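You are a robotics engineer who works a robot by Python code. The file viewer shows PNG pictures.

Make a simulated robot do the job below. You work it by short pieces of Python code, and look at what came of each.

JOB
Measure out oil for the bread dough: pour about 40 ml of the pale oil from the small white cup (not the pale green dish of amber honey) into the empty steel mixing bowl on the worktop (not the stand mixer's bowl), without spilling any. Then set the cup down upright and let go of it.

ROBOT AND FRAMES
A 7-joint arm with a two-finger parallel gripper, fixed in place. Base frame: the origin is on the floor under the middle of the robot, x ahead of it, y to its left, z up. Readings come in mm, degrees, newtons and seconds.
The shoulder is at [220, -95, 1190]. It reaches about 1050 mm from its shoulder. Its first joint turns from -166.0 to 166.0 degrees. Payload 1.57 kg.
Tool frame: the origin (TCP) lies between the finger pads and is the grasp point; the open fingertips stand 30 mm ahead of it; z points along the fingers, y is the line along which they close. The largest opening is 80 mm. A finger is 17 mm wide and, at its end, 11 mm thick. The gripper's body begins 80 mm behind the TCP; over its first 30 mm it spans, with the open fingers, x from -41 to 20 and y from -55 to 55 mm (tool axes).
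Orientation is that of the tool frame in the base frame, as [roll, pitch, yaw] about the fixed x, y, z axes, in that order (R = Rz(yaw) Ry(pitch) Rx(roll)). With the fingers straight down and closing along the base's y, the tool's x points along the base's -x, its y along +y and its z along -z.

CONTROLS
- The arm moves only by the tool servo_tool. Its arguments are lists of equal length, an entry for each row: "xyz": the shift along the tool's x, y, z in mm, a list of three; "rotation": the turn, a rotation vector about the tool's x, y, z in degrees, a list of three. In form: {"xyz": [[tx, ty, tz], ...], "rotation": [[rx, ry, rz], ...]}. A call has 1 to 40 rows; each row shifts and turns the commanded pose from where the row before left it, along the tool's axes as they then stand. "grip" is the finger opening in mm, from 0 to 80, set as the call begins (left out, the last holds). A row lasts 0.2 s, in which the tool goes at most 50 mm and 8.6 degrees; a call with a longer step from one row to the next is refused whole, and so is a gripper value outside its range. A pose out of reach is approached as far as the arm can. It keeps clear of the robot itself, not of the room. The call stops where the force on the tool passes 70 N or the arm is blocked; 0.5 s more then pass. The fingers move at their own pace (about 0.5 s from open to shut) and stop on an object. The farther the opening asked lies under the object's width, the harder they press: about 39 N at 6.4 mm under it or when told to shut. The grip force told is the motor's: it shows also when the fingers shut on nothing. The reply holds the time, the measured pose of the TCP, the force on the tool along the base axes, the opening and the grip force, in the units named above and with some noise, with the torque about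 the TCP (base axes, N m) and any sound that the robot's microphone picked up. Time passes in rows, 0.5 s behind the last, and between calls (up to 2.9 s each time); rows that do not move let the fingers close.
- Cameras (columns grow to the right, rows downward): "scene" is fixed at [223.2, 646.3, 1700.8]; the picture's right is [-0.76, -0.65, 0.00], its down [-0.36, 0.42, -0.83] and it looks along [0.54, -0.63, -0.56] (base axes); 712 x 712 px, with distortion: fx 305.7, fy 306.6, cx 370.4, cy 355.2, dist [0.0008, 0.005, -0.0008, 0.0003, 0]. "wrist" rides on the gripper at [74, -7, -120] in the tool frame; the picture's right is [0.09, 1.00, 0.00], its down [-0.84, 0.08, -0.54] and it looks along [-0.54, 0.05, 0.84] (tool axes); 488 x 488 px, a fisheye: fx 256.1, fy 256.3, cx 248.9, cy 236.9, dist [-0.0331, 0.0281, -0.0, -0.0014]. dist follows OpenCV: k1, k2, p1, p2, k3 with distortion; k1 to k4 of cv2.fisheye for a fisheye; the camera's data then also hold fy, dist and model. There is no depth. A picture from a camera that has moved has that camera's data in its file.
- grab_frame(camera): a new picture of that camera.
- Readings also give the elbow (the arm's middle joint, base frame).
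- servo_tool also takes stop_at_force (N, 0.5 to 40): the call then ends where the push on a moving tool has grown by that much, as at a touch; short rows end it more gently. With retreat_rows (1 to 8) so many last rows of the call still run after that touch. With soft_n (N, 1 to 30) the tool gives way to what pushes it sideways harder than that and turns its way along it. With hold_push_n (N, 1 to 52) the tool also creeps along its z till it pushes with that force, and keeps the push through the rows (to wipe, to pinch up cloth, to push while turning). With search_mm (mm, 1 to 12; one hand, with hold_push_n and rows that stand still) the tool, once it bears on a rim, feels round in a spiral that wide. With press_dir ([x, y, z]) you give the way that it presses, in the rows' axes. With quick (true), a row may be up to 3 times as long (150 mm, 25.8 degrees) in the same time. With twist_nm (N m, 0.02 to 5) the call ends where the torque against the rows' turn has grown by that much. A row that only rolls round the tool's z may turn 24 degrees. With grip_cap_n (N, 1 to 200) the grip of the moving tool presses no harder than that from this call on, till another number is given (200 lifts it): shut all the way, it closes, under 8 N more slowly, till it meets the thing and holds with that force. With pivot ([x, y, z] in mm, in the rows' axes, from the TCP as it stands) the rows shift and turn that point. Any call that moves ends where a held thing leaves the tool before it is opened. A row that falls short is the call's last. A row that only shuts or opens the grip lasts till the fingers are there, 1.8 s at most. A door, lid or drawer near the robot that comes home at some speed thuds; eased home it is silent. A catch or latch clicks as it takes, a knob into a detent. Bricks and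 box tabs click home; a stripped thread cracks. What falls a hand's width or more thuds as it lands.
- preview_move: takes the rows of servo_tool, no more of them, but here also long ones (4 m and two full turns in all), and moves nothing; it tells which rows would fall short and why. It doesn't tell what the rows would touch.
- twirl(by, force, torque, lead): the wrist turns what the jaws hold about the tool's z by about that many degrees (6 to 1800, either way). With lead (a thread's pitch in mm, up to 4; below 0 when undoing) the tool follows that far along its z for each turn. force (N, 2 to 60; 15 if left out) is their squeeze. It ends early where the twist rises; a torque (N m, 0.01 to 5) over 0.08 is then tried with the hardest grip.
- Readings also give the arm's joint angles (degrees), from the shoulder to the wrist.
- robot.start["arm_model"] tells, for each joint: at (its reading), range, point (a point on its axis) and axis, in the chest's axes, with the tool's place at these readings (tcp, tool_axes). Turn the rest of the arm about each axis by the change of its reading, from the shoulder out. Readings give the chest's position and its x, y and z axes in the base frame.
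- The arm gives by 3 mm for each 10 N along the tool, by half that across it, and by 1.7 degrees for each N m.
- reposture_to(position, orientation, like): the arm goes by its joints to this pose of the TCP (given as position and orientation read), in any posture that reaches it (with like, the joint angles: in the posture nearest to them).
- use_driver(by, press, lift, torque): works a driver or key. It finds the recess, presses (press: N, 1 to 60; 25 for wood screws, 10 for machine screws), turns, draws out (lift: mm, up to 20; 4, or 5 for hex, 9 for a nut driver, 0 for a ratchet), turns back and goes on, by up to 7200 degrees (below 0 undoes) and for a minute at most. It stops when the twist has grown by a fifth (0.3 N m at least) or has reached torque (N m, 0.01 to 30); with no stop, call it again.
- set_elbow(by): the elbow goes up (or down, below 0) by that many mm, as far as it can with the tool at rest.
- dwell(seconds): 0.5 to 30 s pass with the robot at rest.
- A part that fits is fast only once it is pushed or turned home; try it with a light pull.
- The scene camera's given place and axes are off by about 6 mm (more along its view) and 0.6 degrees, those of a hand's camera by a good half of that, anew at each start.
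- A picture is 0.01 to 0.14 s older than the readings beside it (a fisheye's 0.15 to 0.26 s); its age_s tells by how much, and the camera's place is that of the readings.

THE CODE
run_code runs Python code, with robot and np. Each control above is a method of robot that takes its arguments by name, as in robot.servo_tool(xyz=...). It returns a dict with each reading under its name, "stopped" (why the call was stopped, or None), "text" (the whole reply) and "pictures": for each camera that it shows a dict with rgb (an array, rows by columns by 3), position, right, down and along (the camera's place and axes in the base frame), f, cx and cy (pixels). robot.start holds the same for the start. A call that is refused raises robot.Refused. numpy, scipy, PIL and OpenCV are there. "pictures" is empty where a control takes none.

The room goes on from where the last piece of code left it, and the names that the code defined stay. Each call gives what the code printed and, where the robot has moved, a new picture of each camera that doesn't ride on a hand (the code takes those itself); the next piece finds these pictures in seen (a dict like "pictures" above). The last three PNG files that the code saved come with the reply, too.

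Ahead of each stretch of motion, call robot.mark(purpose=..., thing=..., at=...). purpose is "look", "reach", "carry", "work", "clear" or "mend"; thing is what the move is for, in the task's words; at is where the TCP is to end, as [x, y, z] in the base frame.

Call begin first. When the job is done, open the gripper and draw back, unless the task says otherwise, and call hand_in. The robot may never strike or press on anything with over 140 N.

Request:
begin()

```text
The code runs in /workdir/runs/start0.
time: 0.0
position: [530.3, -123.5, 1288.6]
orientation: [-179.9, 0.0, 180.0]
wrist_force: [-0.3, 0.8, 0.4]
wrist_torque: [0.01, 0.01, 0.0]
grip_width: 80.0
grip_force: 0.1
joint angles: [0.9, -13.4, -3.3, 125.4, -23.7, 80.4, -26.8]
elbow: [158.7, -94.0, 1622.0]
chest position: [221.1, -1.5, 1189.0]
chest axes: [[1.0, -0.0002, -0.0007], [0.0002, 1.0, 0.0006], [0.0007, -0.0006, 1.0]]
at 0 s; pictures: scene
```

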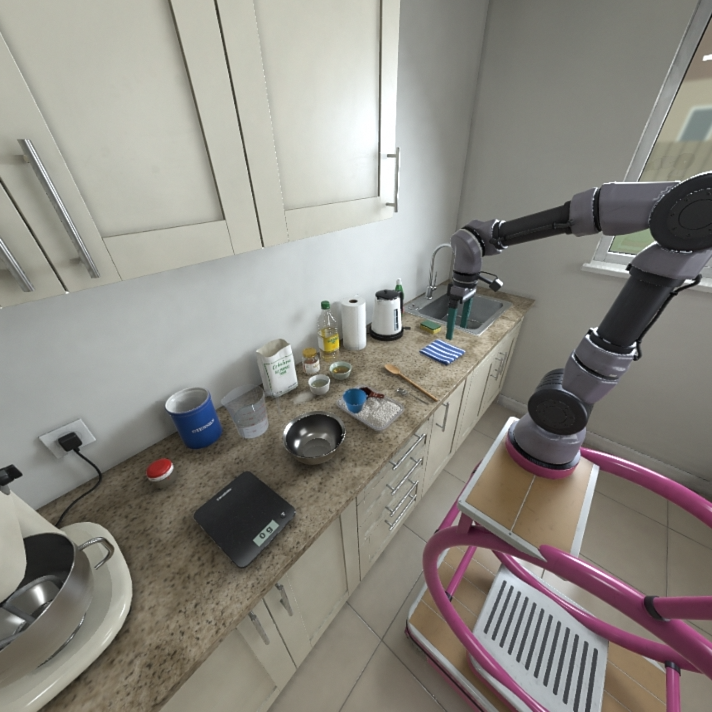

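```python
from PIL import Image
import cv2
print(robot.start.keys())
print(robot.start['arm_model'])
r=robot.grab_frame(camera='scene'); print(r['text'])
S=r['pictures']['scene']
print({k:v for k,v in S.items() if k!='rgb'})
r=robot.grab_frame(camera='wrist'); print(r['text'])
W=r['pictures']['wrist']
print({k:v for k,v in W.items() if k!='rgb'})
def crop(p,box,sc,name):
    im=Image.fromarray(np.asarray(p['rgb']).astype(np.uint8)).crop(box)
    im=im.resize((int(im.width*sc),int(im.height*sc)),Image.LANCZOS); im.save(name)
crop(S,(180,290,480,580),3.5,'s.png')
crop(S,(290,350,380,420),11,'s2.png')
crop(W,(0,0,488,488),2,'w.png')
```

```text
dict_keys(['stopped', 'text', 'time', 'position', 'orientation', 'wrist_force', 'wrist_torque', 'grip_width', 'grip_force', 'joint angles', 'elbow', 'chest position', 'chest axes', 'pictures', 'arm_model'])
{'at': [0.92, -13.41, -3.33, 125.44, -23.75, 80.4, -26.75], 'range': [[-164.0, 164.0], [-84.0, 118.0], [-147.0, 147.0], [2.0, 147.0], [-164.0, 164.0], [-164.0, 164.0], [-172.0, 172.0]], 'point': [[-0.7, -94.4, -149.3], [-0.8, -94.3, 0.7], [-31.2, -93.7, 127.5], [-62.6, -95.4, 432.8], [66.6, -104.7, 424.2], [309.0, -121.1, 326.0], [309.1, -121.1, 256.0]], 'axis': [[0.0007, -0.0006, -1.0], [0.0161, 0.9999, -0.0006], [-0.2326, 0.0043, 0.9726], [0.0726, 0.9973, 0.013], [0.9251, -0.0625, -0.3746], [0.3903, 0.7729, -0.5004], [0.0006, -0.0006, -1.0]], 'slides': [False, False, False, False, False, False, False], 'tcp': [309.2, -121.2, 101.0], 'tool_axes': [[-1.0, 0.0002, -0.0006], [0.0003, 1.0, -0.0006], [0.0006, -0.0006, -1.0]]}
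taken
{'position': array([ 223.2,  646.3, 1700.8]), 'right': array([-0.7596, -0.6504,  0.    ]), 'down': array([-0.3618,  0.4226, -0.831 ]), 'along': array([ 0.5405, -0.6312, -0.5563]), 'f': 305.7, 'cx': 370.4, 'cy': 355.2, 'fy': 306.6, 'dist': array([ 0.0008,  0.005 , -0.0008,  0.0003,  0.    ]), 'model': 'radial', 'age_s': 0.054}
taken
{'position': array([ 455.5, -128.1, 1410.3]), 'right': array([-0.0911,  0.9958,  0.0011]), 'down': array([0.8375, 0.0761, 0.5412]), 'along': array([ 0.5388,  0.0503, -0.8409]), 'f': 256.1, 'cx': 248.9, 'cy': 236.9, 'fy': 256.3, 'dist': array([-0.0331,  0.0281, -0.    , -0.0014]), 'model': 'fisheye', 'age_s': 0.181}
at 0 s; pictures: s.png, s2.png, w.png
```

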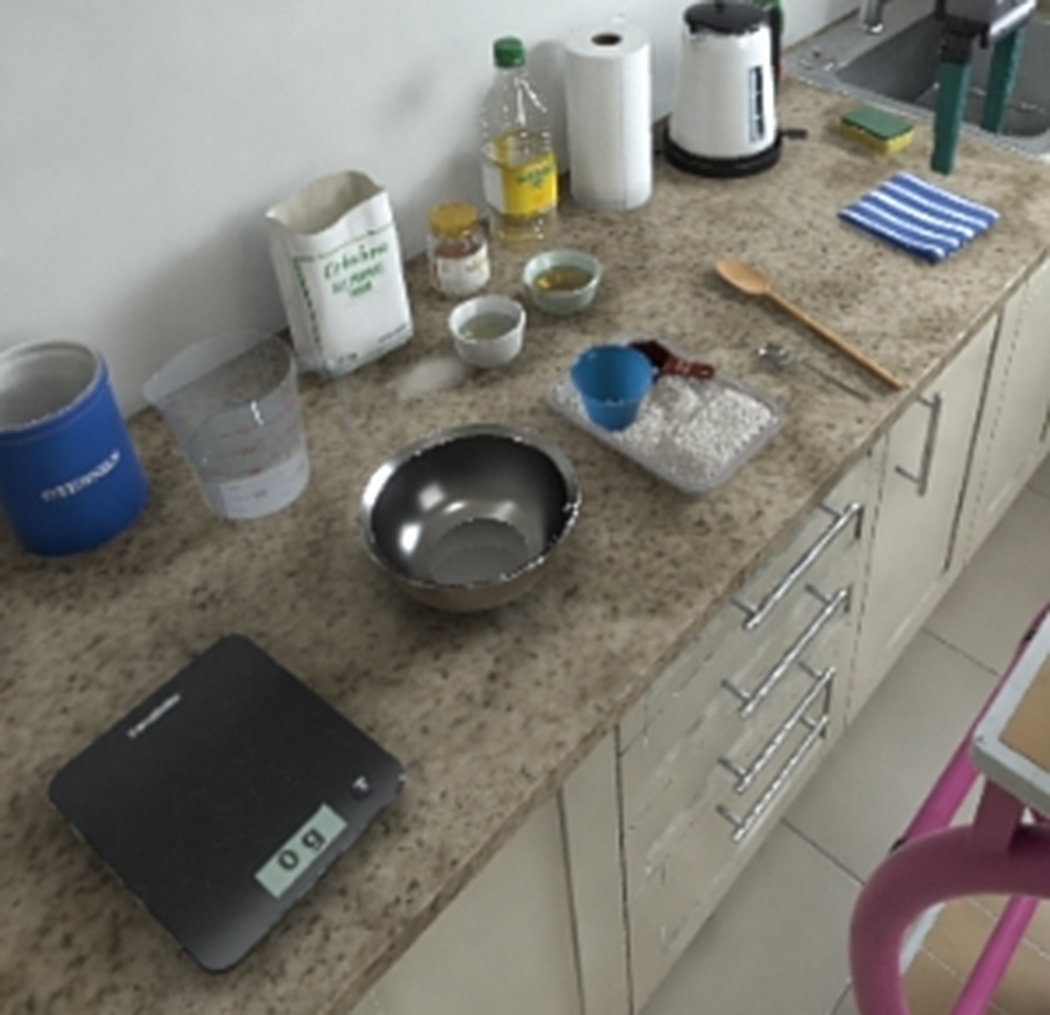

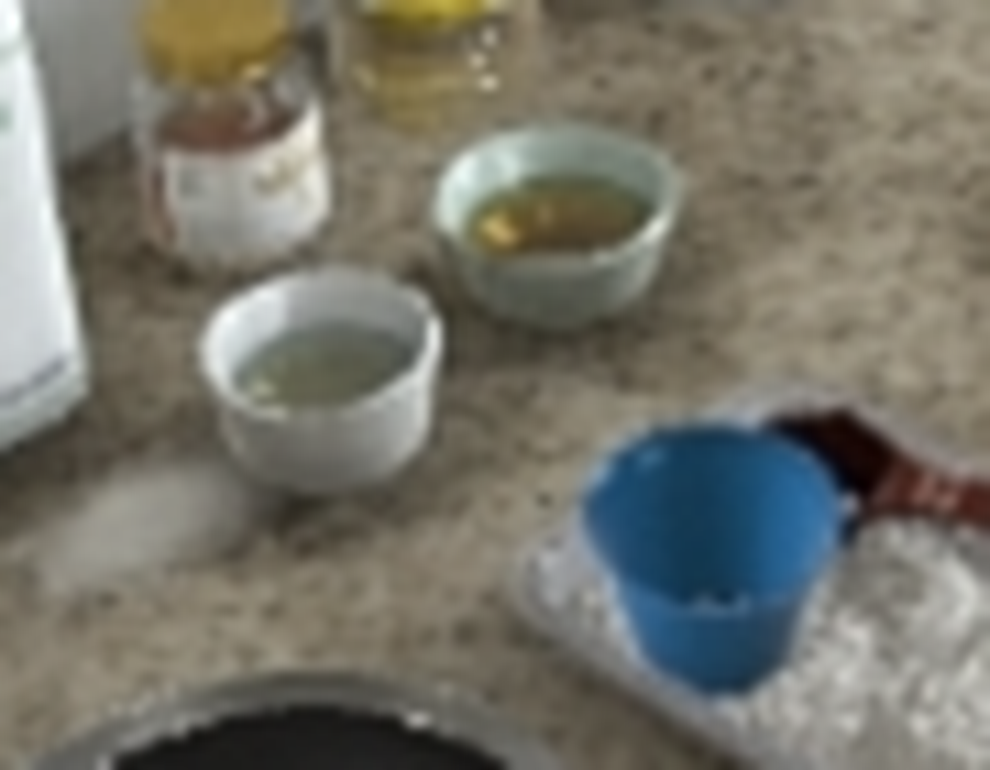

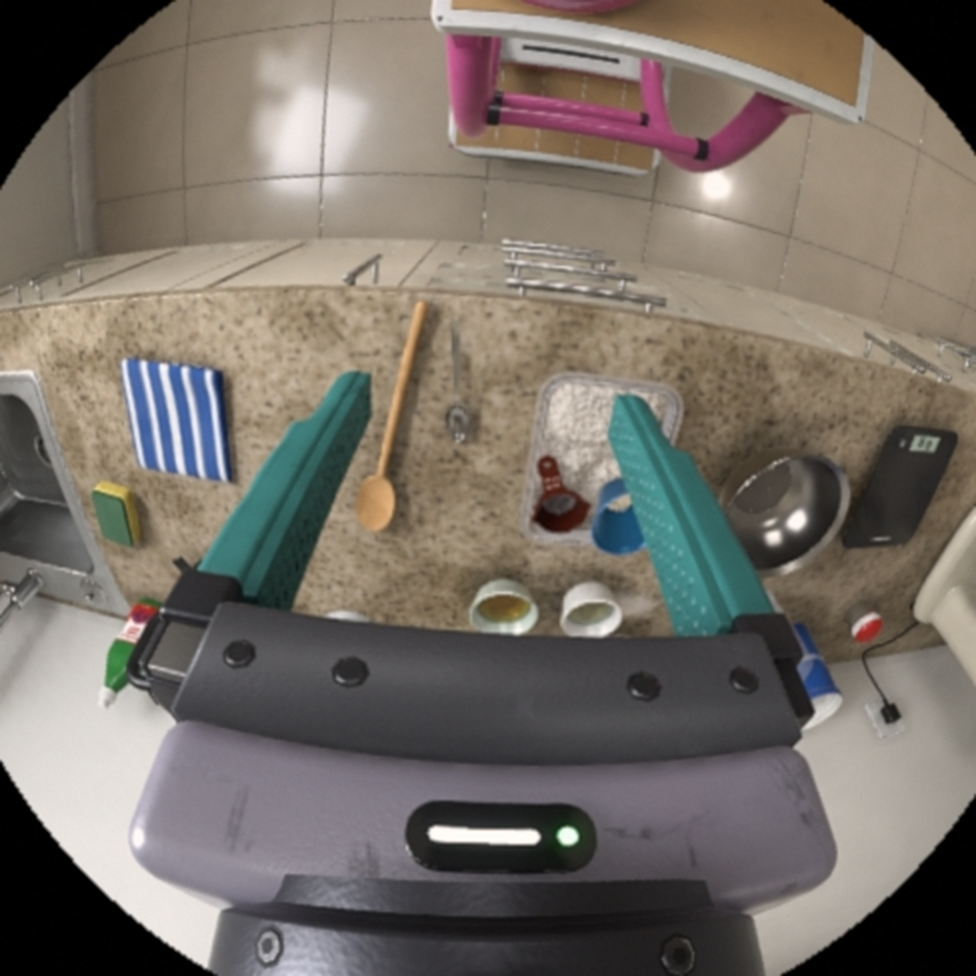

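```python
from scipy.spatial.transform import Rotation as Rot
from scipy.optimize import least_squares
def Kof(p): return np.array([[p['f'],0,p['cx']],[0,p['fy'],p['cy']],[0,0,1.]])
def Rof(p):
    R=np.array([p['right'],p['down'],p['along']],float).T
    u,s,vt=np.linalg.svd(R); return u@vt
def ray(p,uv):
    uv=np.array(uv,float).reshape(-1,1,2)
    if p['model']=='fisheye': n=cv2.fisheye.undistortPoints(uv,Kof(p),np.array(p['dist'],float))
    else: n=cv2.undistortPoints(uv,Kof(p),np.array(p['dist'],float))
    n=n.reshape(-1,2); d=np.c_[n,np.ones(len(n))]@Rof(p).T
    return d/np.linalg.norm(d,axis=1,keepdims=True)
def proj(p,X):
    X=np.array(X,float).reshape(-1,3); c=(X-p['position'])@Rof(p)
    if p['model']=='fisheye':
        r=np.hypot(c[:,0],c[:,1]); th=np.arctan2(r,c[:,2]); k=p['dist']
        td=th*(1+k[0]*th**2+k[1]*th**4+k[2]*th**6+k[3]*th**8)
        s=td/np.maximum(r,1e-9)
        return np.c_[p['f']*c[:,0]*s+p['cx'],p['fy']*c[:,1]*s+p['cy']]
    uv,_=cv2.projectPoints(c,np.zeros(3),np.zeros(3),Kof(p),np.array(p['dist'],float)); return uv.reshape(-1,2)
def tri(obs):
    A=np.zeros((3,3));b=np.zeros(3)
    for p,uv in obs:
        d=ray(p,uv)[0]; M=np.eye(3)-np.outer(d,d); A+=M; b+=M@p['position']
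    X=np.linalg.solve(A,b)
    return X,[np.linalg.norm(np.cross(X-p['position'],ray(p,uv)[0])) for p,uv in obs]
def onz(p,uv,z):
    d=ray(p,uv); return p['position']+d*((z-p['position'][2])/d[:,2:3])
def avg(cam,n=8):
    ps=[robot.grab_frame(camera=cam)['pictures'][cam] for i in range(n)]
    p=dict(ps[-1]); p['rgb']=np.mean([q['rgb'].astype(float) for q in ps],0)
    for k in ['position','right','down','along']: p[k]=np.mean([q[k] for q in ps],0)
    return p
S0=avg('scene'); W0=avg('wrist')
print(W0['position'])
def s1(u,v): return (180+u/3.5-.5,290+v/3.5-.5)
def s2(u,v): return (290+u/11-.5,350+v/11-.5)
def w1(u,v): return (u/2-.5,v/2-.5)
for n,a,b in [('cup',s2(323,343),w1(591,613)),('dish',s2(556,195),w1(503,610)),('spoon end',s1(902,386),w1(421,303)),('spoon',s1(742,276),w1(375,503)),('cloth1',s1(935,261),w1(221,370)),('cloth2',s1(838,214),w1(231,481)),('cloth3',s1(999,216),w1(123,360)),('bowl',s1(470,507),w1(786,514)),('display',s1(302,852),w1(926,443)),('red lid',(159,467),w1(868,627)),('blue',s2(712,517),w1(625,528))]:
    print(n,*tri([(S0,a),(W0,b)]))
crop(W0,(220,220,340,330),8,'w.png')
crop(S0,(290,350,380,420),11,'s2.png')
crop(W0,(340,200,460,310),8,'w2.png')
```

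```text
[ 455.5 -128.1 1410.3]
cup [995.57265411  53.49057885 931.16962419] [np.float64(9.36360977106475), np.float64(9.363609771064542)]
dish [1003.90121612  -72.35948893  924.30709749] [np.float64(8.888673986812176), np.float64(8.888673986812142)]
spoon end [ 592.24816806 -192.86001678  902.65392352] [np.float64(9.797698657212566), np.float64(9.797698657212486)]
spoon [ 860.87195805 -252.92093578  886.38421155] [np.float64(9.72072261380462), np.float64(9.72072261380445)]
cloth1 [ 682.94007882 -439.23987908  893.01617859] [np.float64(13.10256434745064), np.float64(13.102564347450693)]
cloth2 [ 854.18343154 -468.54969773  876.70974166] [np.float64(10.53793850552597), np.float64(10.537938505526068)]
cloth3 [ 668.55217957 -594.40618219  893.62255628] [np.float64(13.573299909115498), np.float64(13.573299909115732)]
bowl [776.04615471 264.3653607  963.59275705] [np.float64(7.289579274252699), np.float64(7.289579274252926)]
display [664.34383981 522.75334462 916.97738056] [np.float64(4.19242719922835), np.float64(4.192427199228499)]
red lid [1038.80151912  622.20531265  941.493085  ] [np.float64(6.152915739246893), np.float64(6.152915739247036)]
blue [807.03202605  50.78228532 961.40341378] [np.float64(3.6827740901886434), np.float64(3.6827740901888486)]
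at 0 s; pictures: w.png, s2.png, w2.png
```

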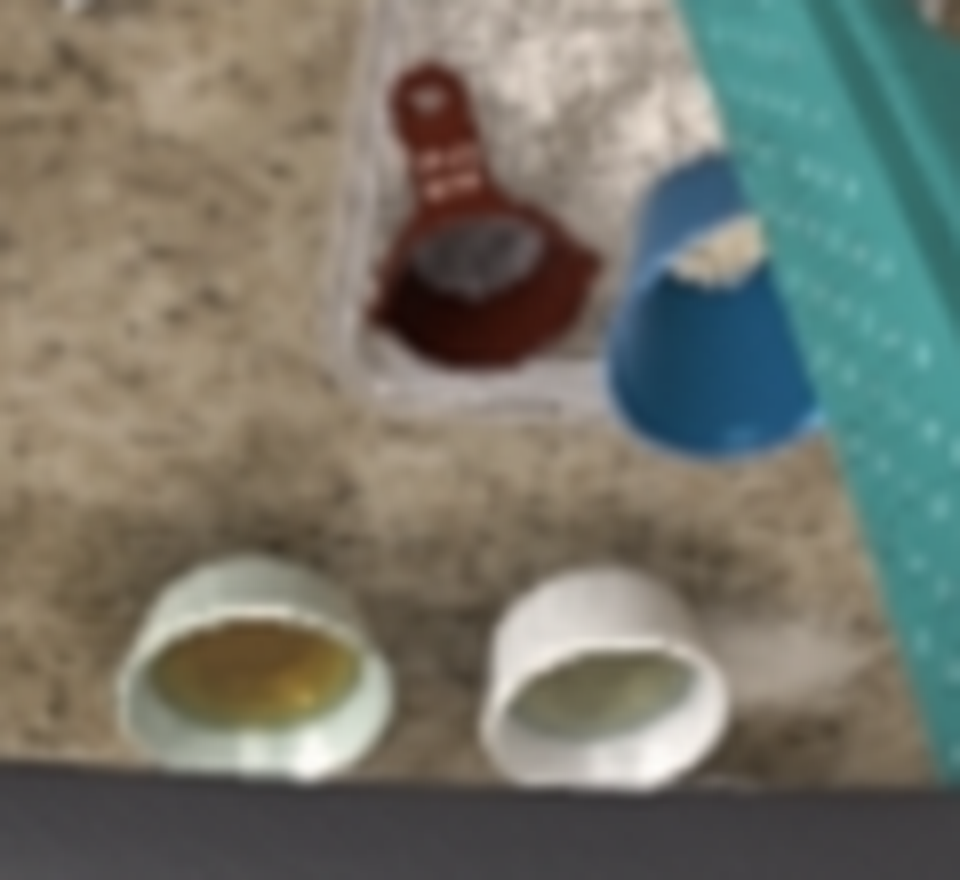

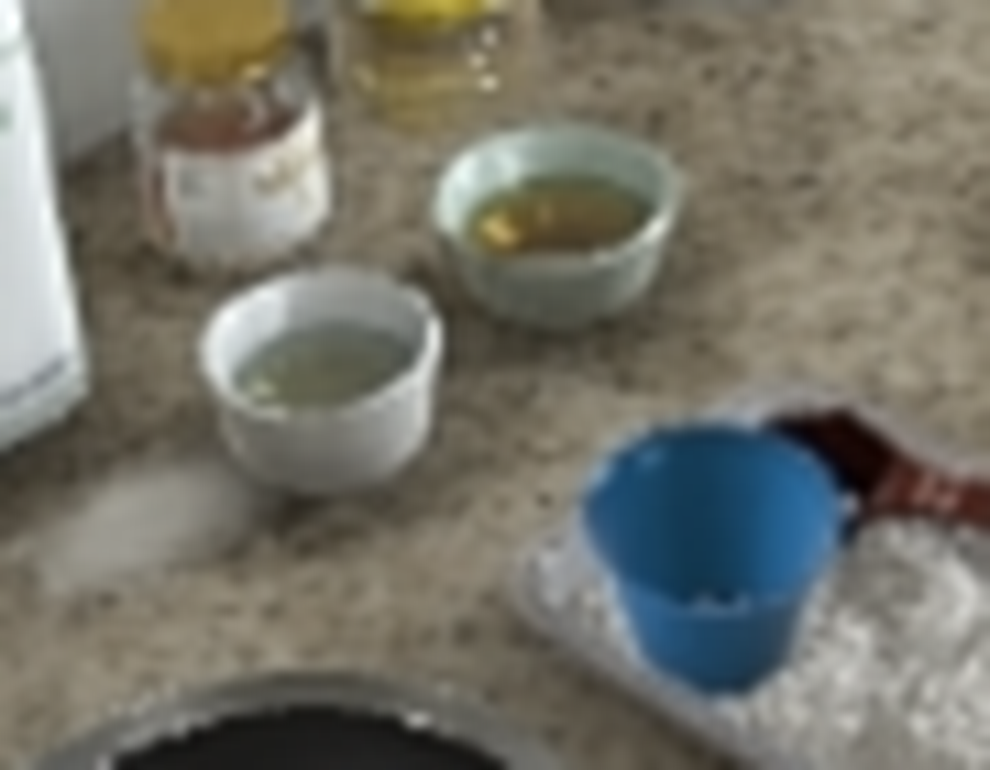

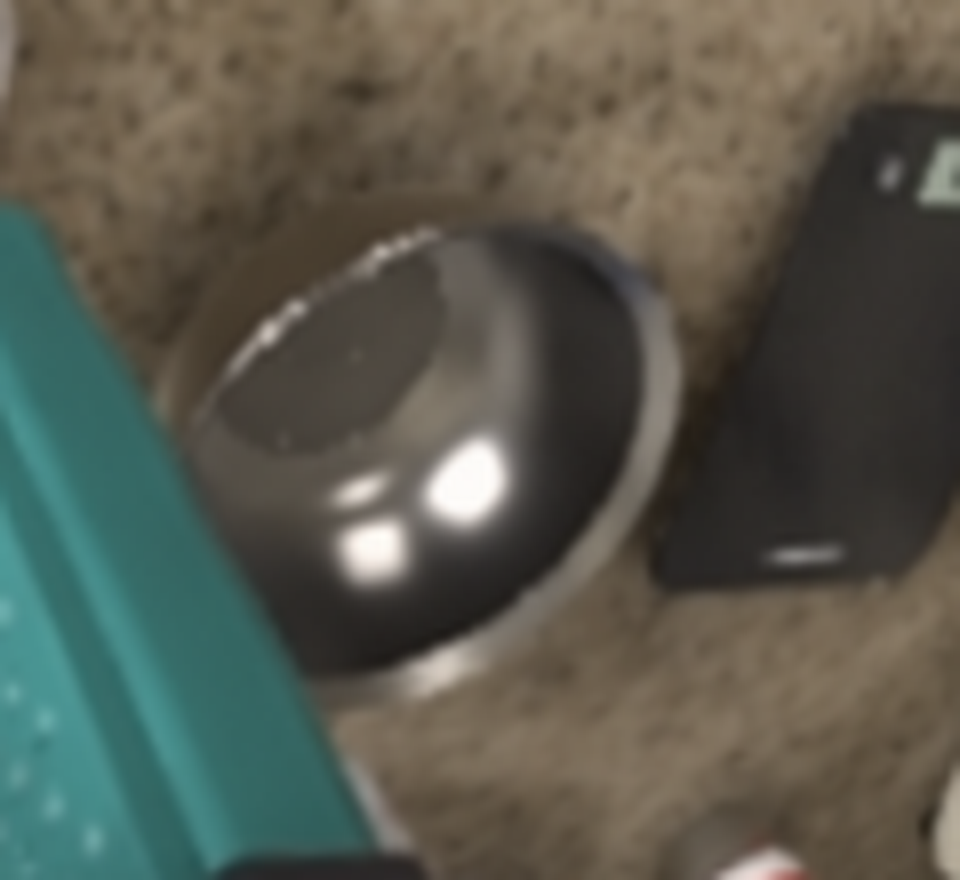

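```python
from PIL import ImageDraw
def view(p,box,sc,name,curves=[],pts=[],gamma=1,rot=False):
    a=np.clip(np.asarray(p['rgb'],float),0,255)
    a=255*(a/255)**gamma
    im=Image.fromarray(a.astype(np.uint8)).crop(box)
    im=im.resize((int(im.width*sc),int(im.height*sc)),Image.BICUBIC)
    d=ImageDraw.Draw(im)
    T=lambda uv:[((u+.5-box[0])*sc,(v+.5-box[1])*sc) for u,v in uv]
    for X,c in curves: d.line(T(proj(p,X)),fill=c,width=1)
    for uv,c in pts:
        for x,y in T(np.array(uv).reshape(-1,2)): d.ellipse([x-2,y-2,x+2,y+2],fill=c)
    if rot: im=im.rotate(180)
    if name: im.save(name)
    return im
def circ(c,r,n=73):
    t=np.linspace(0,2*np.pi,n); return np.c_[c[0]+r*np.cos(t),c[1]+r*np.sin(t),np.full(n,c[2])]
def w8(u,v): return (220+u/8-.5,220+v/8-.5)
rimW=[w8(*q) for q in [(481,725),(492,690),(530,655),(580,637),(630,632),(680,645),(715,672),(728,705),(718,740),(685,772),(650,790),(520,782),(490,755)]]
rimS=[s2(*q) for q in [(200,352),(215,315),(260,283),(330,267),(390,275),(430,300),(443,335),(425,375),(375,408),(300,421),(240,408),(210,385)]]
def fitc(P):
    A=np.c_[2*P[:,0],2*P[:,1],np.ones(len(P))]; s=np.linalg.lstsq(A,(P[:,:2]**2).sum(1),rcond=None)[0]
    r=np.sqrt(s[2]+s[0]**2+s[1]**2); return s[:2],r,np.std(np.linalg.norm(P[:,:2]-s[:2],axis=1))
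for z in (930,940,950,960):
    print(z,fitc(onz(W0,rimW,z)),fitc(onz(S0,rimS,z)))
# rectified worktop
def rect(p,z,x0=560,x1=1250,y0=-500,y1=700,s=1.0):
    xs=np.arange(x1,x0,-s); ys=np.arange(y1,y0,-s)
    Y,X=np.meshgrid(ys,xs); uv=proj(p,np.c_[X.ravel(),Y.ravel(),np.full(X.size,z)]).astype(np.float32)
    return cv2.remap(np.asarray(p['rgb'],np.float32),uv[:,0].reshape(X.shape),uv[:,1].reshape(X.shape),cv2.INTER_CUBIC)
a=rect(S0,890); b=rect(W0,890)
Image.fromarray(np.clip(np.vstack([a,b]),0,255).astype(np.uint8)).save('r.png')
view(W0,(270,280,320,330),18,'w.png',gamma=1.5)
view(S0,(296,362,342,408),20,'s.png')
```

```text
930 (array([998.02703005,  55.71054523]), np.float64(45.88963160455457), np.float64(1.3888598307026427)) (array([1011.11106721,   46.58263772]), np.float64(44.67397351999197), np.float64(0.32908153331139467))
940 (array([986.73144334,  51.88355074]), np.float64(44.93419476080487), np.float64(1.3599433237132983)) (array([1000.88907619,   54.3630913 ]), np.float64(44.094394206044925), np.float64(0.3248121828531582))
950 (array([975.43585662,  48.05655625]), np.float64(43.978757917086554), np.float64(1.3310268167239516)) (array([990.66708518,  62.14354489]), np.float64(43.51481489208125), np.float64(0.3205428323950092))
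960 (array([964.1402699 ,  44.22956177]), np.float64(43.02332107334425), np.float64(1.3021103097346223)) (array([980.44509417,  69.92399847]), np.float64(42.93523557811835), np.float64(0.3162734819368322))
at 0 s; pictures: r.png, w.png, s.png
```

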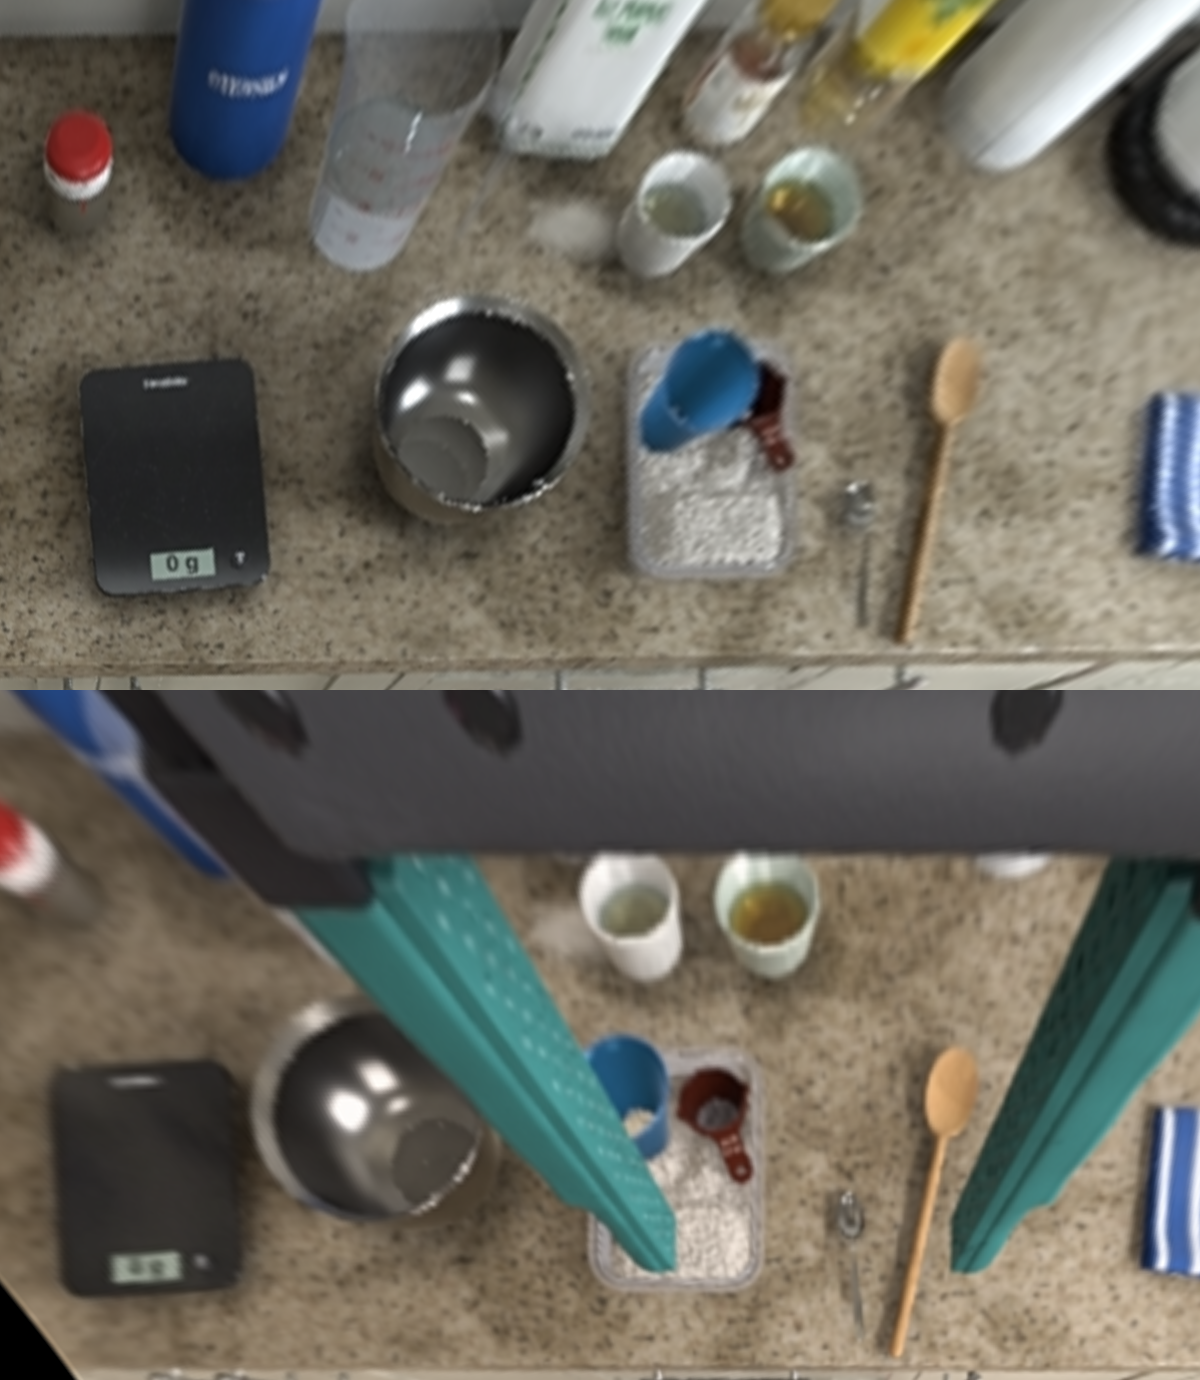

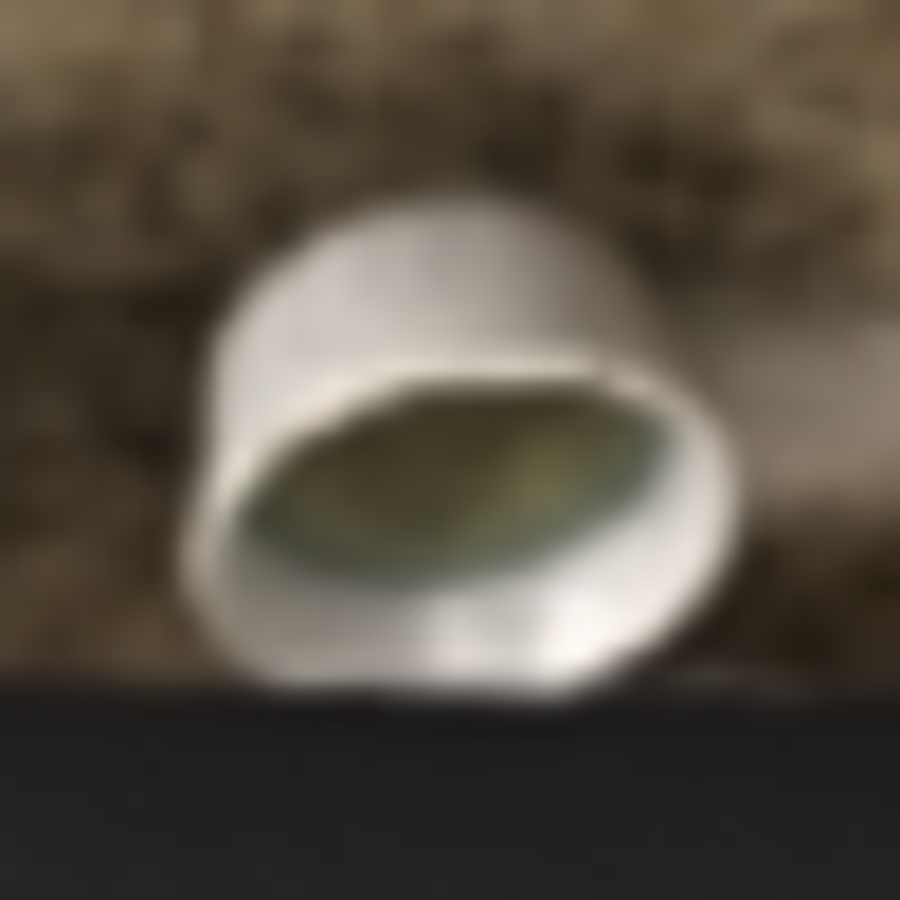

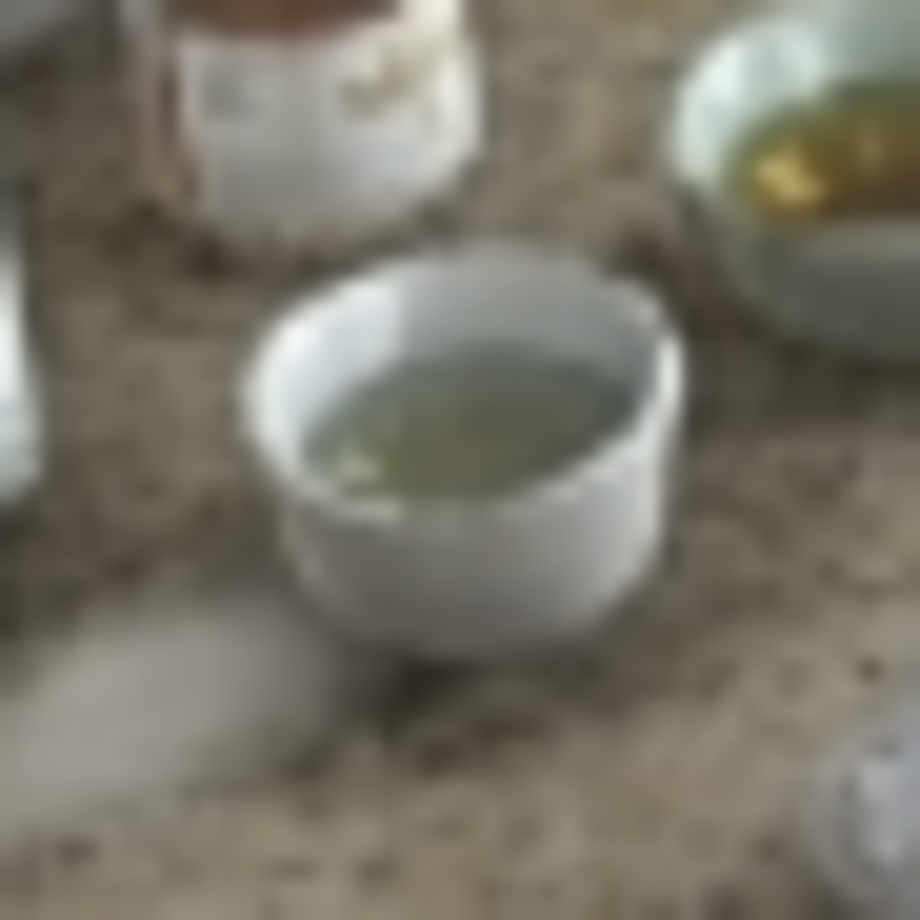

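```python
def onx(p,uv,x):
    d=ray(p,uv); return p['position']+d*((x-p['position'][0])/d[:,0:1])
np.set_printoptions(precision=2,suppress=True,linewidth=160)
for x in (820,850,880,910): print(x,onx(S0,[(0,308),(263,247),(395,217)],x))
for x in (1080,1100,1120): print('bag',x,onx(S0,[s1(305,238),s1(385,190),s1(335,378),s1(412,340)],x))
AM=robot.start['arm_model']; CP=np.array(robot.start['chest position']); CA=np.array(robot.start['chest axes']).T
def fk(q):
    pts=[np.array(p,float) for p in AM['point']]; R=np.eye(3); t=np.zeros(3); out=[]
    for i in range(7):
        a=np.array(AM['axis'][i]); a=a/np.linalg.norm(a)
        out.append(R@pts[i]+t)
        Ri=Rot.from_rotvec(a*np.radians(q[i]-AM['at'][i])).as_matrix()
        t=R@(pts[i]-Ri@pts[i])+t; R=R@Ri
    tcp=R@np.array(AM['tcp'])+t
    return CP+CA@tcp, CA@R@np.array(AM['tool_axes']).T, np.array([CP+CA@o for o in out])
print(fk(robot.start['joint angles']))
P,R_,J=fk(robot.start['joint angles'])
p0=np.array(robot.start['position']); R0=Rot.from_euler('xyz',robot.start['orientation'],degrees=True).as_matrix()
cur=[]
for s in (-1,1):
    for z in (30,0,-80):
        cur.append((p0+np.array([[-8.5,40*s,z],[8.5,40*s,z],[8.5,51*s,z],[-8.5,51*s,z],[-8.5,40*s,z]])@R0.T,'red'))
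view(S0,(420,190,580,360),6,'s.png',curves=cur+[(np.vstack([J,P]),'yellow')])
view(W0,(60,140,440,360),3,'w.png',curves=cur)
print((W0['position']-p0)@R0, R0.T@Rof(W0))
```

```text
820 [[ 820.    679.78 1530.05]
 [ 820.    293.99 1532.58]
 [ 820.   -165.43 1531.41]]
850 [[ 850.    681.47 1521.47]
 [ 850.    276.28 1524.13]
 [ 850.   -206.23 1522.9 ]]
880 [[ 880.    683.15 1512.88]
 [ 880.    258.57 1515.67]
 [ 880.   -247.04 1514.38]]
910 [[ 910.    684.83 1504.3 ]
 [ 910.    240.86 1507.22]
 [ 910.   -287.84 1505.87]]
bag 1080 [[1080.    207.76 1094.91]
 [1080.    107.49 1104.53]
 [1080.    210.    910.07]
 [1080.    106.06  898.61]]
bag 1100 [[1100.    197.53 1080.77]
 [1100.     94.91 1090.61]
 [1100.    199.82  891.62]
 [1100.     93.45  879.88]]
bag 1120 [[1120.    187.29 1066.62]
 [1120.     82.33 1076.69]
 [1120.    189.64  873.16]
 [1120.     80.84  861.16]]
(array([ 530.63, -122.38, 1289.92]), array([[-1., -0.,  0.],
       [-0.,  1.,  0.],
       [-0.,  0., -1.]]), array([[ 220.28,  -95.81, 1039.64],
       [ 220.28,  -95.8 , 1189.64],
       [ 189.99,  -95.28, 1316.47],
       [ 158.86,  -97.15, 1621.8 ],
       [ 288.07, -106.36, 1613.17],
       [ 530.46, -122.56, 1514.92],
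       [ 530.55, -122.47, 1444.92]]))
[  74.8    -4.81 -121.69] [[ 0.09 -0.84 -0.54]
 [ 1.    0.08  0.05]
 [-0.   -0.54  0.84]]
at 0 s; pictures: s.png, w.png
```

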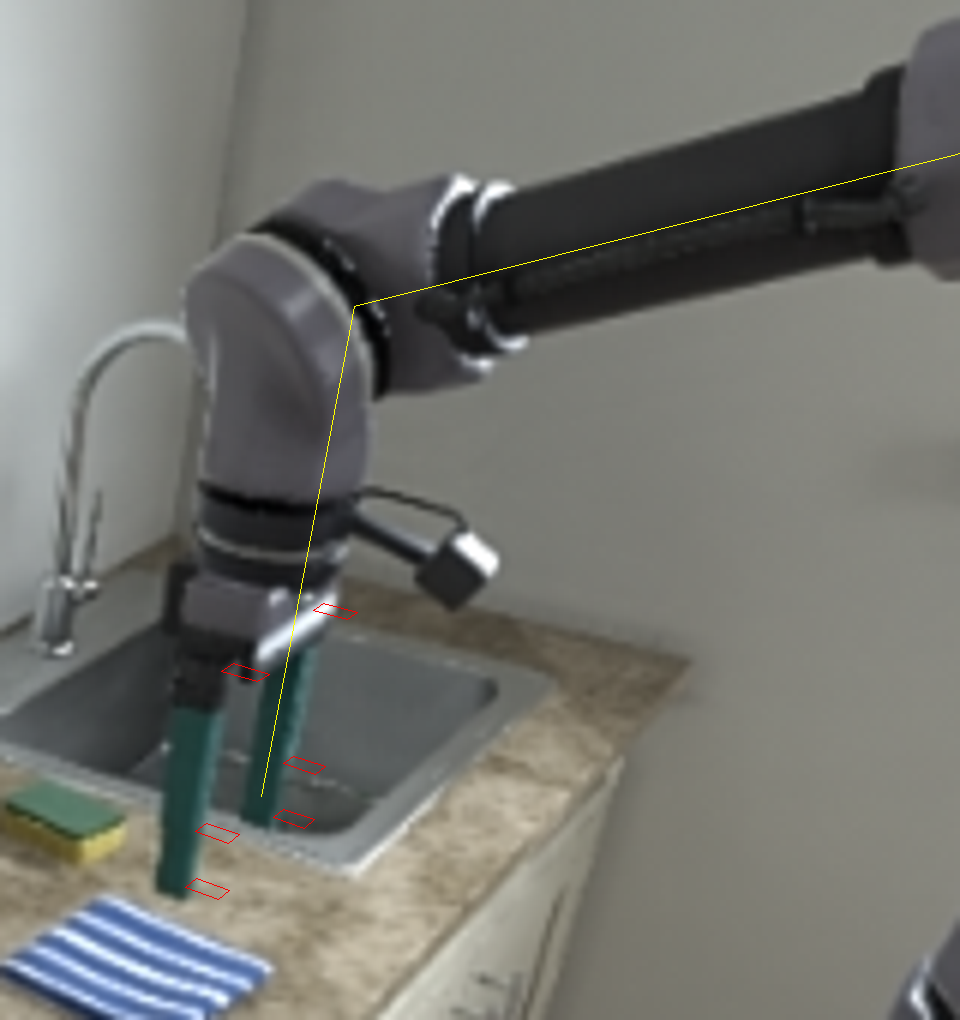

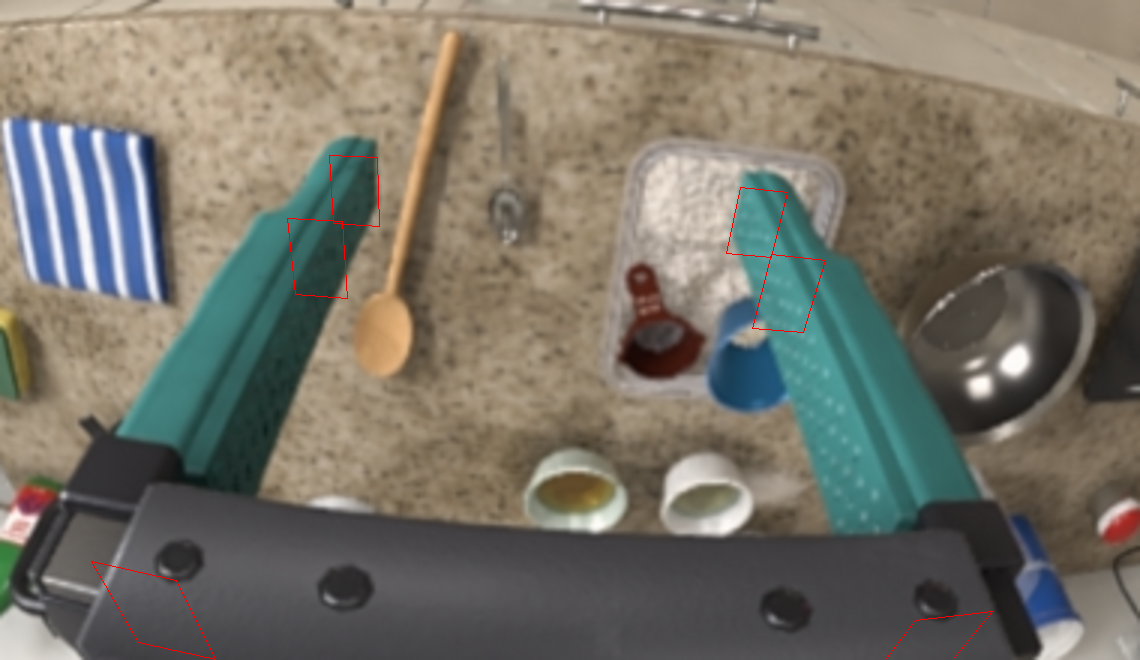

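```python
RD=np.diag([-1.,1,-1])
cmdP=np.array([530.4,-123.0,1289.2]); cmdR=RD.copy()
LOG=[]
def rows_from(poses,P=None,R=None):
    P=cmdP if P is None else P; R=cmdR if R is None else R
    xyz=[];rot=[]
    for p,r in poses:
        xyz.append((R.T@(p-P)).tolist()); rot.append(np.degrees(Rot.from_matrix(R.T@r).as_rotvec()).tolist()); P,R=p,r
    return xyz,rot
def ease(n): 
    t=np.arange(1,n+1)/n; return t*t*(3-2*t)
def line(p,r,n,P=None,R=None):
    P=cmdP if P is None else P; R=cmdR if R is None else R
    w=Rot.from_matrix(R.T@r).as_rotvec(); p=np.array(p,float)
    return [(P+(p-P)*s,R@Rot.from_rotvec(w*s).as_matrix()) for s in ease(n)]
def run(poses,**kw):
    global cmdP,cmdR
    xyz,rot=rows_from(poses)
    r=robot.servo_tool(xyz=xyz,rotation=rot,**kw)
    cmdP,cmdR=poses[-1][0].copy(),poses[-1][1].copy()
    LOG.append((cmdP,cmdR,r)); print('cmd',cmdP); print(r['text']); return r
def prev(poses):
    xyz,rot=rows_from(poses); r=robot.preview_move(xyz=xyz,rotation=rot); print(r['text'])
prev([(np.array([860,40,1115.]),RD),(np.array([990,102,1030.]),RD),(np.array([995,102,950.]),RD),(np.array([985,102,1040.]),RD)])
robot.mark(purpose='reach',thing='small white cup of oil',at=[990,100,955])
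r=run(line([860,40,1115],RD,14),grip=30)
W1=avg('wrist'); S1=avg('scene')
print(W1['position'])
view(W1,(0,0,488,488),2.2,'w.png')
```

```text
every row is in reach
cmd [ 860.   40. 1115.]
time: 3.8
position: [861.1, 40.7, 1114.9]
orientation: [179.9, -0.2, 180.0]
wrist_force: [0.0, -1.0, -0.9]
wrist_torque: [0.03, 0.0, -0.01]
grip_width: 29.8
grip_force: 0.0
joint angles: [-10.1, 38.5, 3.0, 82.2, -21.3, 69.8, -5.6]
elbow: [518.8, -41.2, 1505.0]
joints allow a turn about the tool's z of: [270.0, -190.0]
chest position: [221.5, -1.1, 1188.9]
chest axes: [[1.0, 0.0, -0.001], [0.0, 1.0, 0.0003], [0.001, -0.0003, 1.0]]
[ 786.2   36.4 1237.5]
at 4 s; pictures: scene, w.png
```

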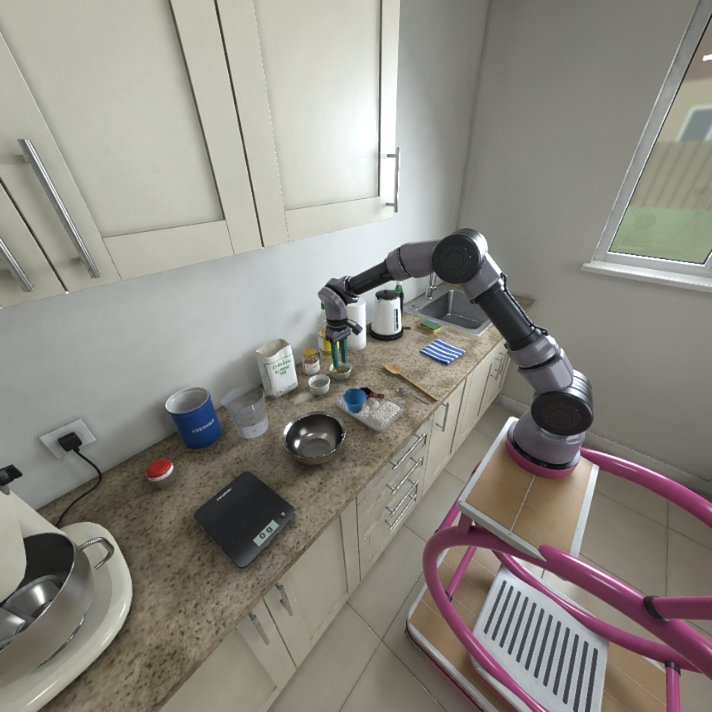

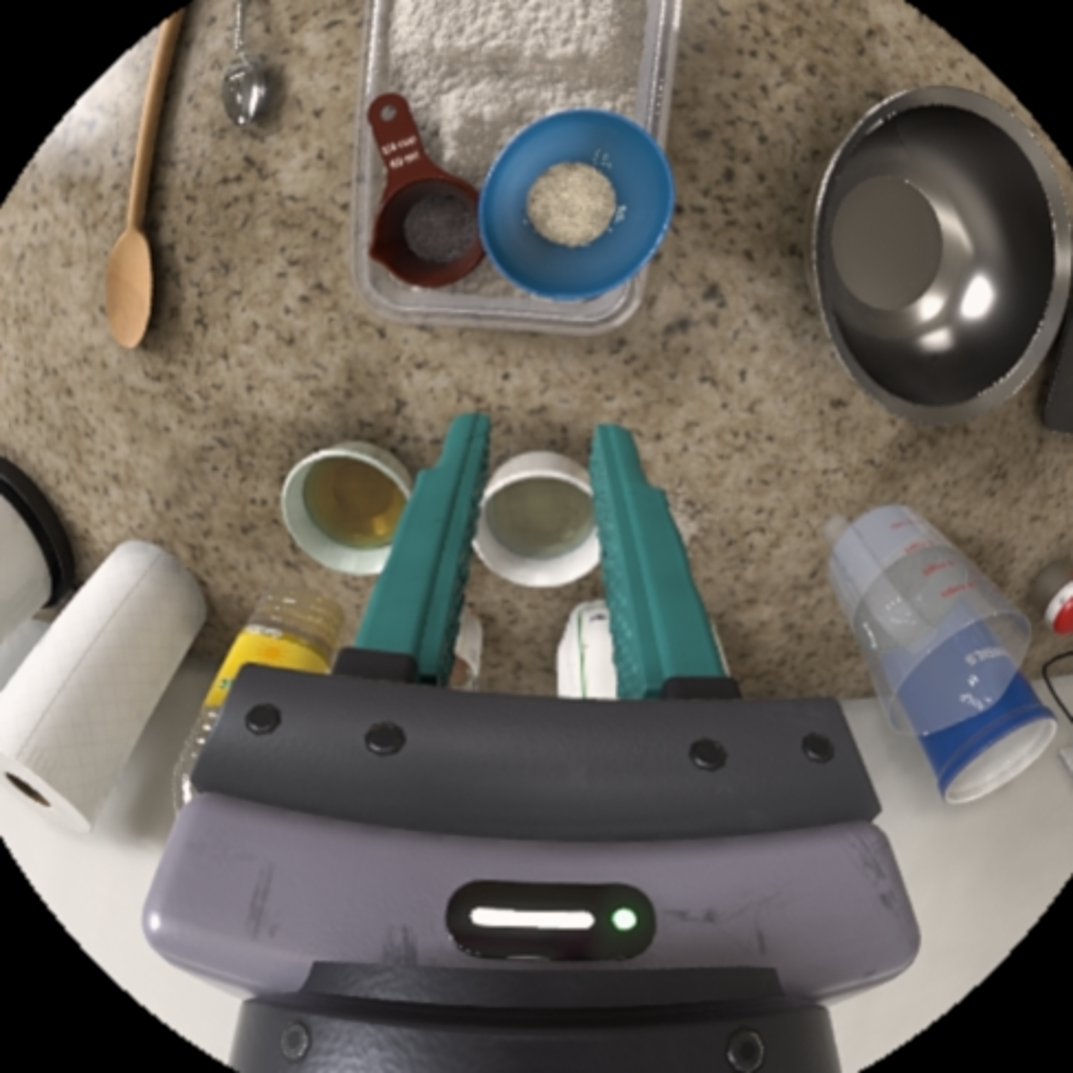

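```python
def gray(a):
    g=np.asarray(a,np.float32).mean(2); g=np.log(np.maximum(g,5)); return cv2.GaussianBlur(g,(0,0),1.2)-cv2.GaussianBlur(g,(0,0),9)
def topmask(a):
    b=cv2.GaussianBlur(np.asarray(a,np.float32),(0,0),2.5)+1
    rg=b[...,0]/b[...,1]; gb=b[...,1]/b[...,2]
    return (rg>1.02)&(rg<1.28)&(gb>1.10)&(gb<1.5)&(b[...,1]>35)
def match(pa,pb,z,h=28,sr=32,step=28,thr=.55,x1=1250,y1=700):
    a=rect(pa,z); b=rect(pb,z); ga,gb=gray(a),gray(b); ma,mb=topmask(a),topmask(b); out=[]
    for i in range(h+sr,a.shape[0]-h-sr,step):
        for j in range(h+sr,a.shape[1]-h-sr,step):
            if ma[i-h-4:i+h+4,j-h-4:j+h+4].mean()<.985: continue
            c=cv2.matchTemplate(gb[i-h-sr:i+h+sr+1,j-h-sr:j+h+sr+1],ga[i-h:i+h+1,j-h:j+h+1],cv2.TM_CCOEFF_NORMED)
            k,l=np.unravel_index(c.argmax(),c.shape)
            if c[k,l]<thr or k in(0,2*sr) or l in (0,2*sr): continue
            if mb[i+k-sr-h:i+k-sr+h,j+l-sr-h:j+l-sr+h].mean()<.985: continue
            dk=.5*(c[k-1,l]-c[k+1,l])/(c[k-1,l]-2*c[k,l]+c[k+1,l]); dl=.5*(c[k,l-1]-c[k,l+1])/(c[k,l-1]-2*c[k,l]+c[k,l+1])
            A=[x1-i,y1-j,z]; B=[x1-(i+k-sr+dk),y1-(j+l-sr+dl),z]
            out.append((proj(pa,A)[0],proj(pb,B)[0],c[k,l],A,B))
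    return out
M={}
RAW={'W0':W0,'W1':W1,'S':S0}; TOOL={'W0':RD,'W1':RD}
for a,b in [('W1','W0'),('W1','S'),('W0','S')]:
    M[a,b]=match(RAW[a],RAW[b],890); print(a,b,len(M[a,b]))
def corr(p,x,Rt=None,e=np.zeros(6)):
    q=dict(p); R=Rof(p)
    if p['model']=='fisheye':
        R=Rot.from_rotvec(np.radians(e[:3])).as_matrix()@R@Rot.from_rotvec(np.radians(x[1:4])).as_matrix(); q['position']=p['position']+Rof(p)@x[4:7]+e[3:]
    else:
        R=R@Rot.from_rotvec(np.radians(x[7:10])).as_matrix(); q['position']=p['position']+Rof(p)@x[10:13]
    q['right'],q['down'],q['along']=R.T; return q
def BA():
    names=[n for n in RAW if n!='S']
    def cams(x):
        C={n:corr(RAW[n],x,e=x[13+6*i:19+6*i]) for i,n in enumerate(names)}; C['S']=corr(RAW['S'],x); return C
    def res(x,v=False):
        C=cams(x); o=[]
        for (a,b),m in M.items():
            if not m: continue
            d=(onz(C[a],[k[0] for k in m],x[0])-onz(C[b],[k[1] for k in m],x[0]))[:,:2]
            if v: print(a,b,len(m),np.median(np.abs(d),0))
            o.append(d.ravel()/(.8 if 'S' in (a,b) or 'W0' in (a,b) else .4))
        o+= [x[1:4]/.35,x[4:7]/3,x[7:10]/.6,x[10:13]/np.array([6,6,10]),x[13:]/np.tile([.08]*3+[.4]*3,len(names))]
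        return np.concatenate(o)
    x=np.zeros(13+6*len(names)); x[0]=890
    s=least_squares(res,x,loss='soft_l1'); s=least_squares(res,s.x,loss='cauchy',f_scale=2.5); res(s.x,True)
    print(s.x); print(np.sqrt(np.diag(np.linalg.inv(s.jac.T@s.jac)))[:13])
    return s.x,cams(s.x)
X,C=BA()
view(W1,(205,195,285,275),12,'w.png')
```

```text
W1 W0 74
W1 S 102
W0 S 119
W1 W0 74 [0.17 0.21]
W1 S 102 [0.23 0.25]
W0 S 119 [0.26 0.24]
[907.64  -0.3    0.17  -0.19   0.43   1.6    0.54   0.29   0.54   0.48   7.4    2.58  -2.26  -0.01  -0.     0.02   0.27   0.2    1.     0.02  -0.01  -0.01
  -0.24  -0.19  -0.84]
[3.08 0.07 0.08 0.1  2.85 2.94 2.85 0.03 0.1  0.06 3.31 2.97 3.4 ]
at 4 s; pictures: w.png
```

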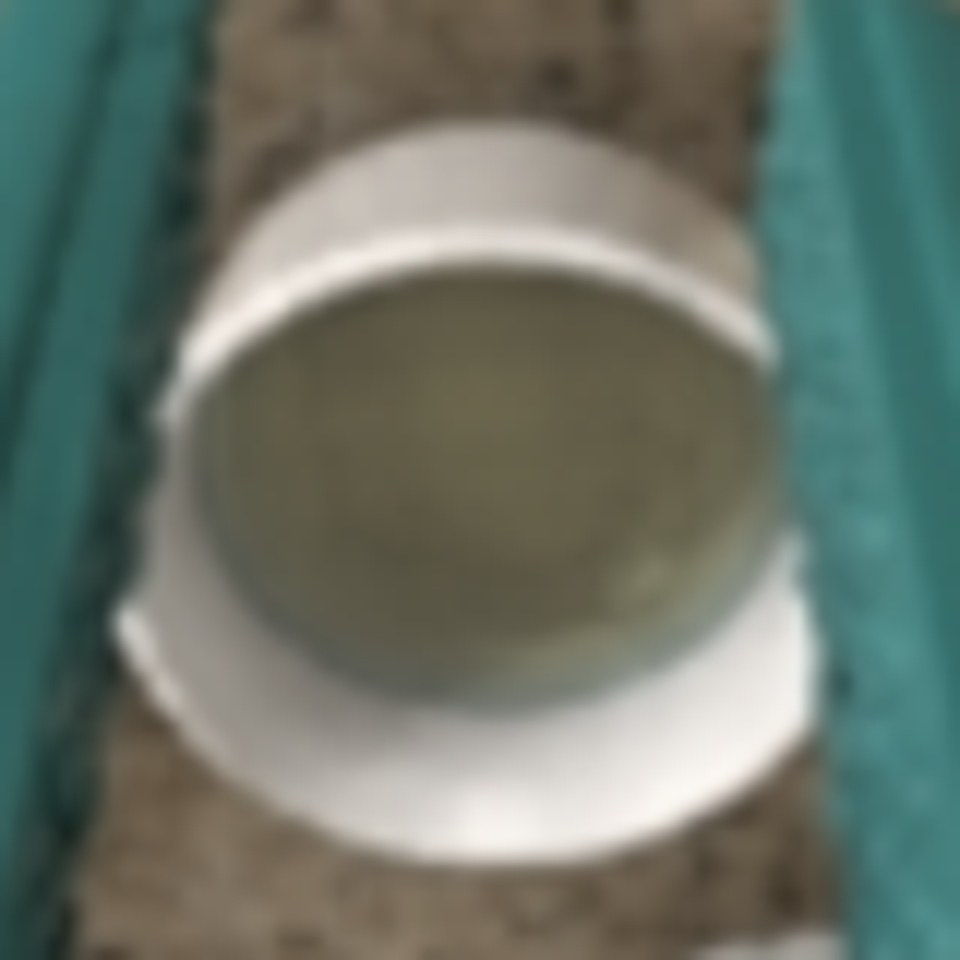

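```python
def cv_(box,sc,pts): return np.array([(box[0]+u/sc-.5,box[1]+v/sc-.5) for u,v in pts])
rimW1=cv_((205,195),12,[(185,350),(260,285),(370,242),(490,226),(600,240),(700,282),(765,332),(118,635),(180,735),(280,815),(400,860),(500,868),(620,850),(730,795),(805,722)])
oilW1=cv_((205,195),12,[(187,450),(205,540),(260,625),(350,685),(480,715),(600,690),(700,632),(765,545)])
def fit3(obs,x0):
    def res(x): return np.concatenate([(np.linalg.norm(onz(p,uv,x[2])[:,:2]-x[:2],axis=1)-x[3])/np.linalg.norm(p['position']-x[:3])*p['f'] for p,uv in obs])
    s=least_squares(res,x0); return s.x,np.std(s.fun)
rim,e=fit3([(C['W1'],rimW1),(C['W0'],rimW),(C['S'],rimS)],[980,50,955,43]); print(rim,e)
for z in (925,930,935,940): print(z,fitc(onz(C['W1'],oilW1,z)))
bW1=cv_((0,0),2.2,[(811,260),(822,190),(860,120),(935,86),(1000,105),(1050,170),(1068,320),(1030,380),(940,422),(870,392),(825,330)])
bS=[s1(*q) for q in [(358,520),(375,472),(420,438),(480,422),(540,436),(578,475),(582,505),(555,555),(500,585),(440,591),(385,568)]]
bowl,e=fit3([(C['W1'],bW1),(C['S'],bS)],[776,264,980,95]); print(bowl,e)
bb=cv_((0,0),2.2,[(833,240),(850,192),(888,175),(925,197),(943,250),(927,295),(890,310),(850,290)])
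print(fitc(onz(C['W1'],bb,X[0]+1.5)))
cur=[(circ(rim,rim[3]),'red'),(circ(bowl,bowl[3]),'red'),(circ([*rim[:2],X[0]],35),'cyan')]
view(C['W1'],(190,20,488,290),3.5,'w.png',curves=cur)
view(C['S'],(270,360,370,475),9,'s.png',curves=cur)
view(C['W0'],(270,280,320,330),16,'w2.png',curves=cur)
```

```text
[976.66  50.68 956.4   42.77] 0.4198294878472041
925 (array([984.19,  50.67]), np.float64(35.616052294679406), np.float64(0.24390923784587018))
930 (array([981.04,  50.45]), np.float64(35.045402091209205), np.float64(0.2400012568308368))
935 (array([977.89,  50.23]), np.float64(34.474751887767695), np.float64(0.23609327581571693))
940 (array([974.74,  50.01]), np.float64(33.90410168433875), np.float64(0.23218529480056813))
[769.01 255.85 984.02  95.58] 1.50464570193112
(array([769.2 , 254.69]), np.float64(44.820000693645746), np.float64(0.7313708488252352))
at 4 s; pictures: w.png, s.png, w2.png
```

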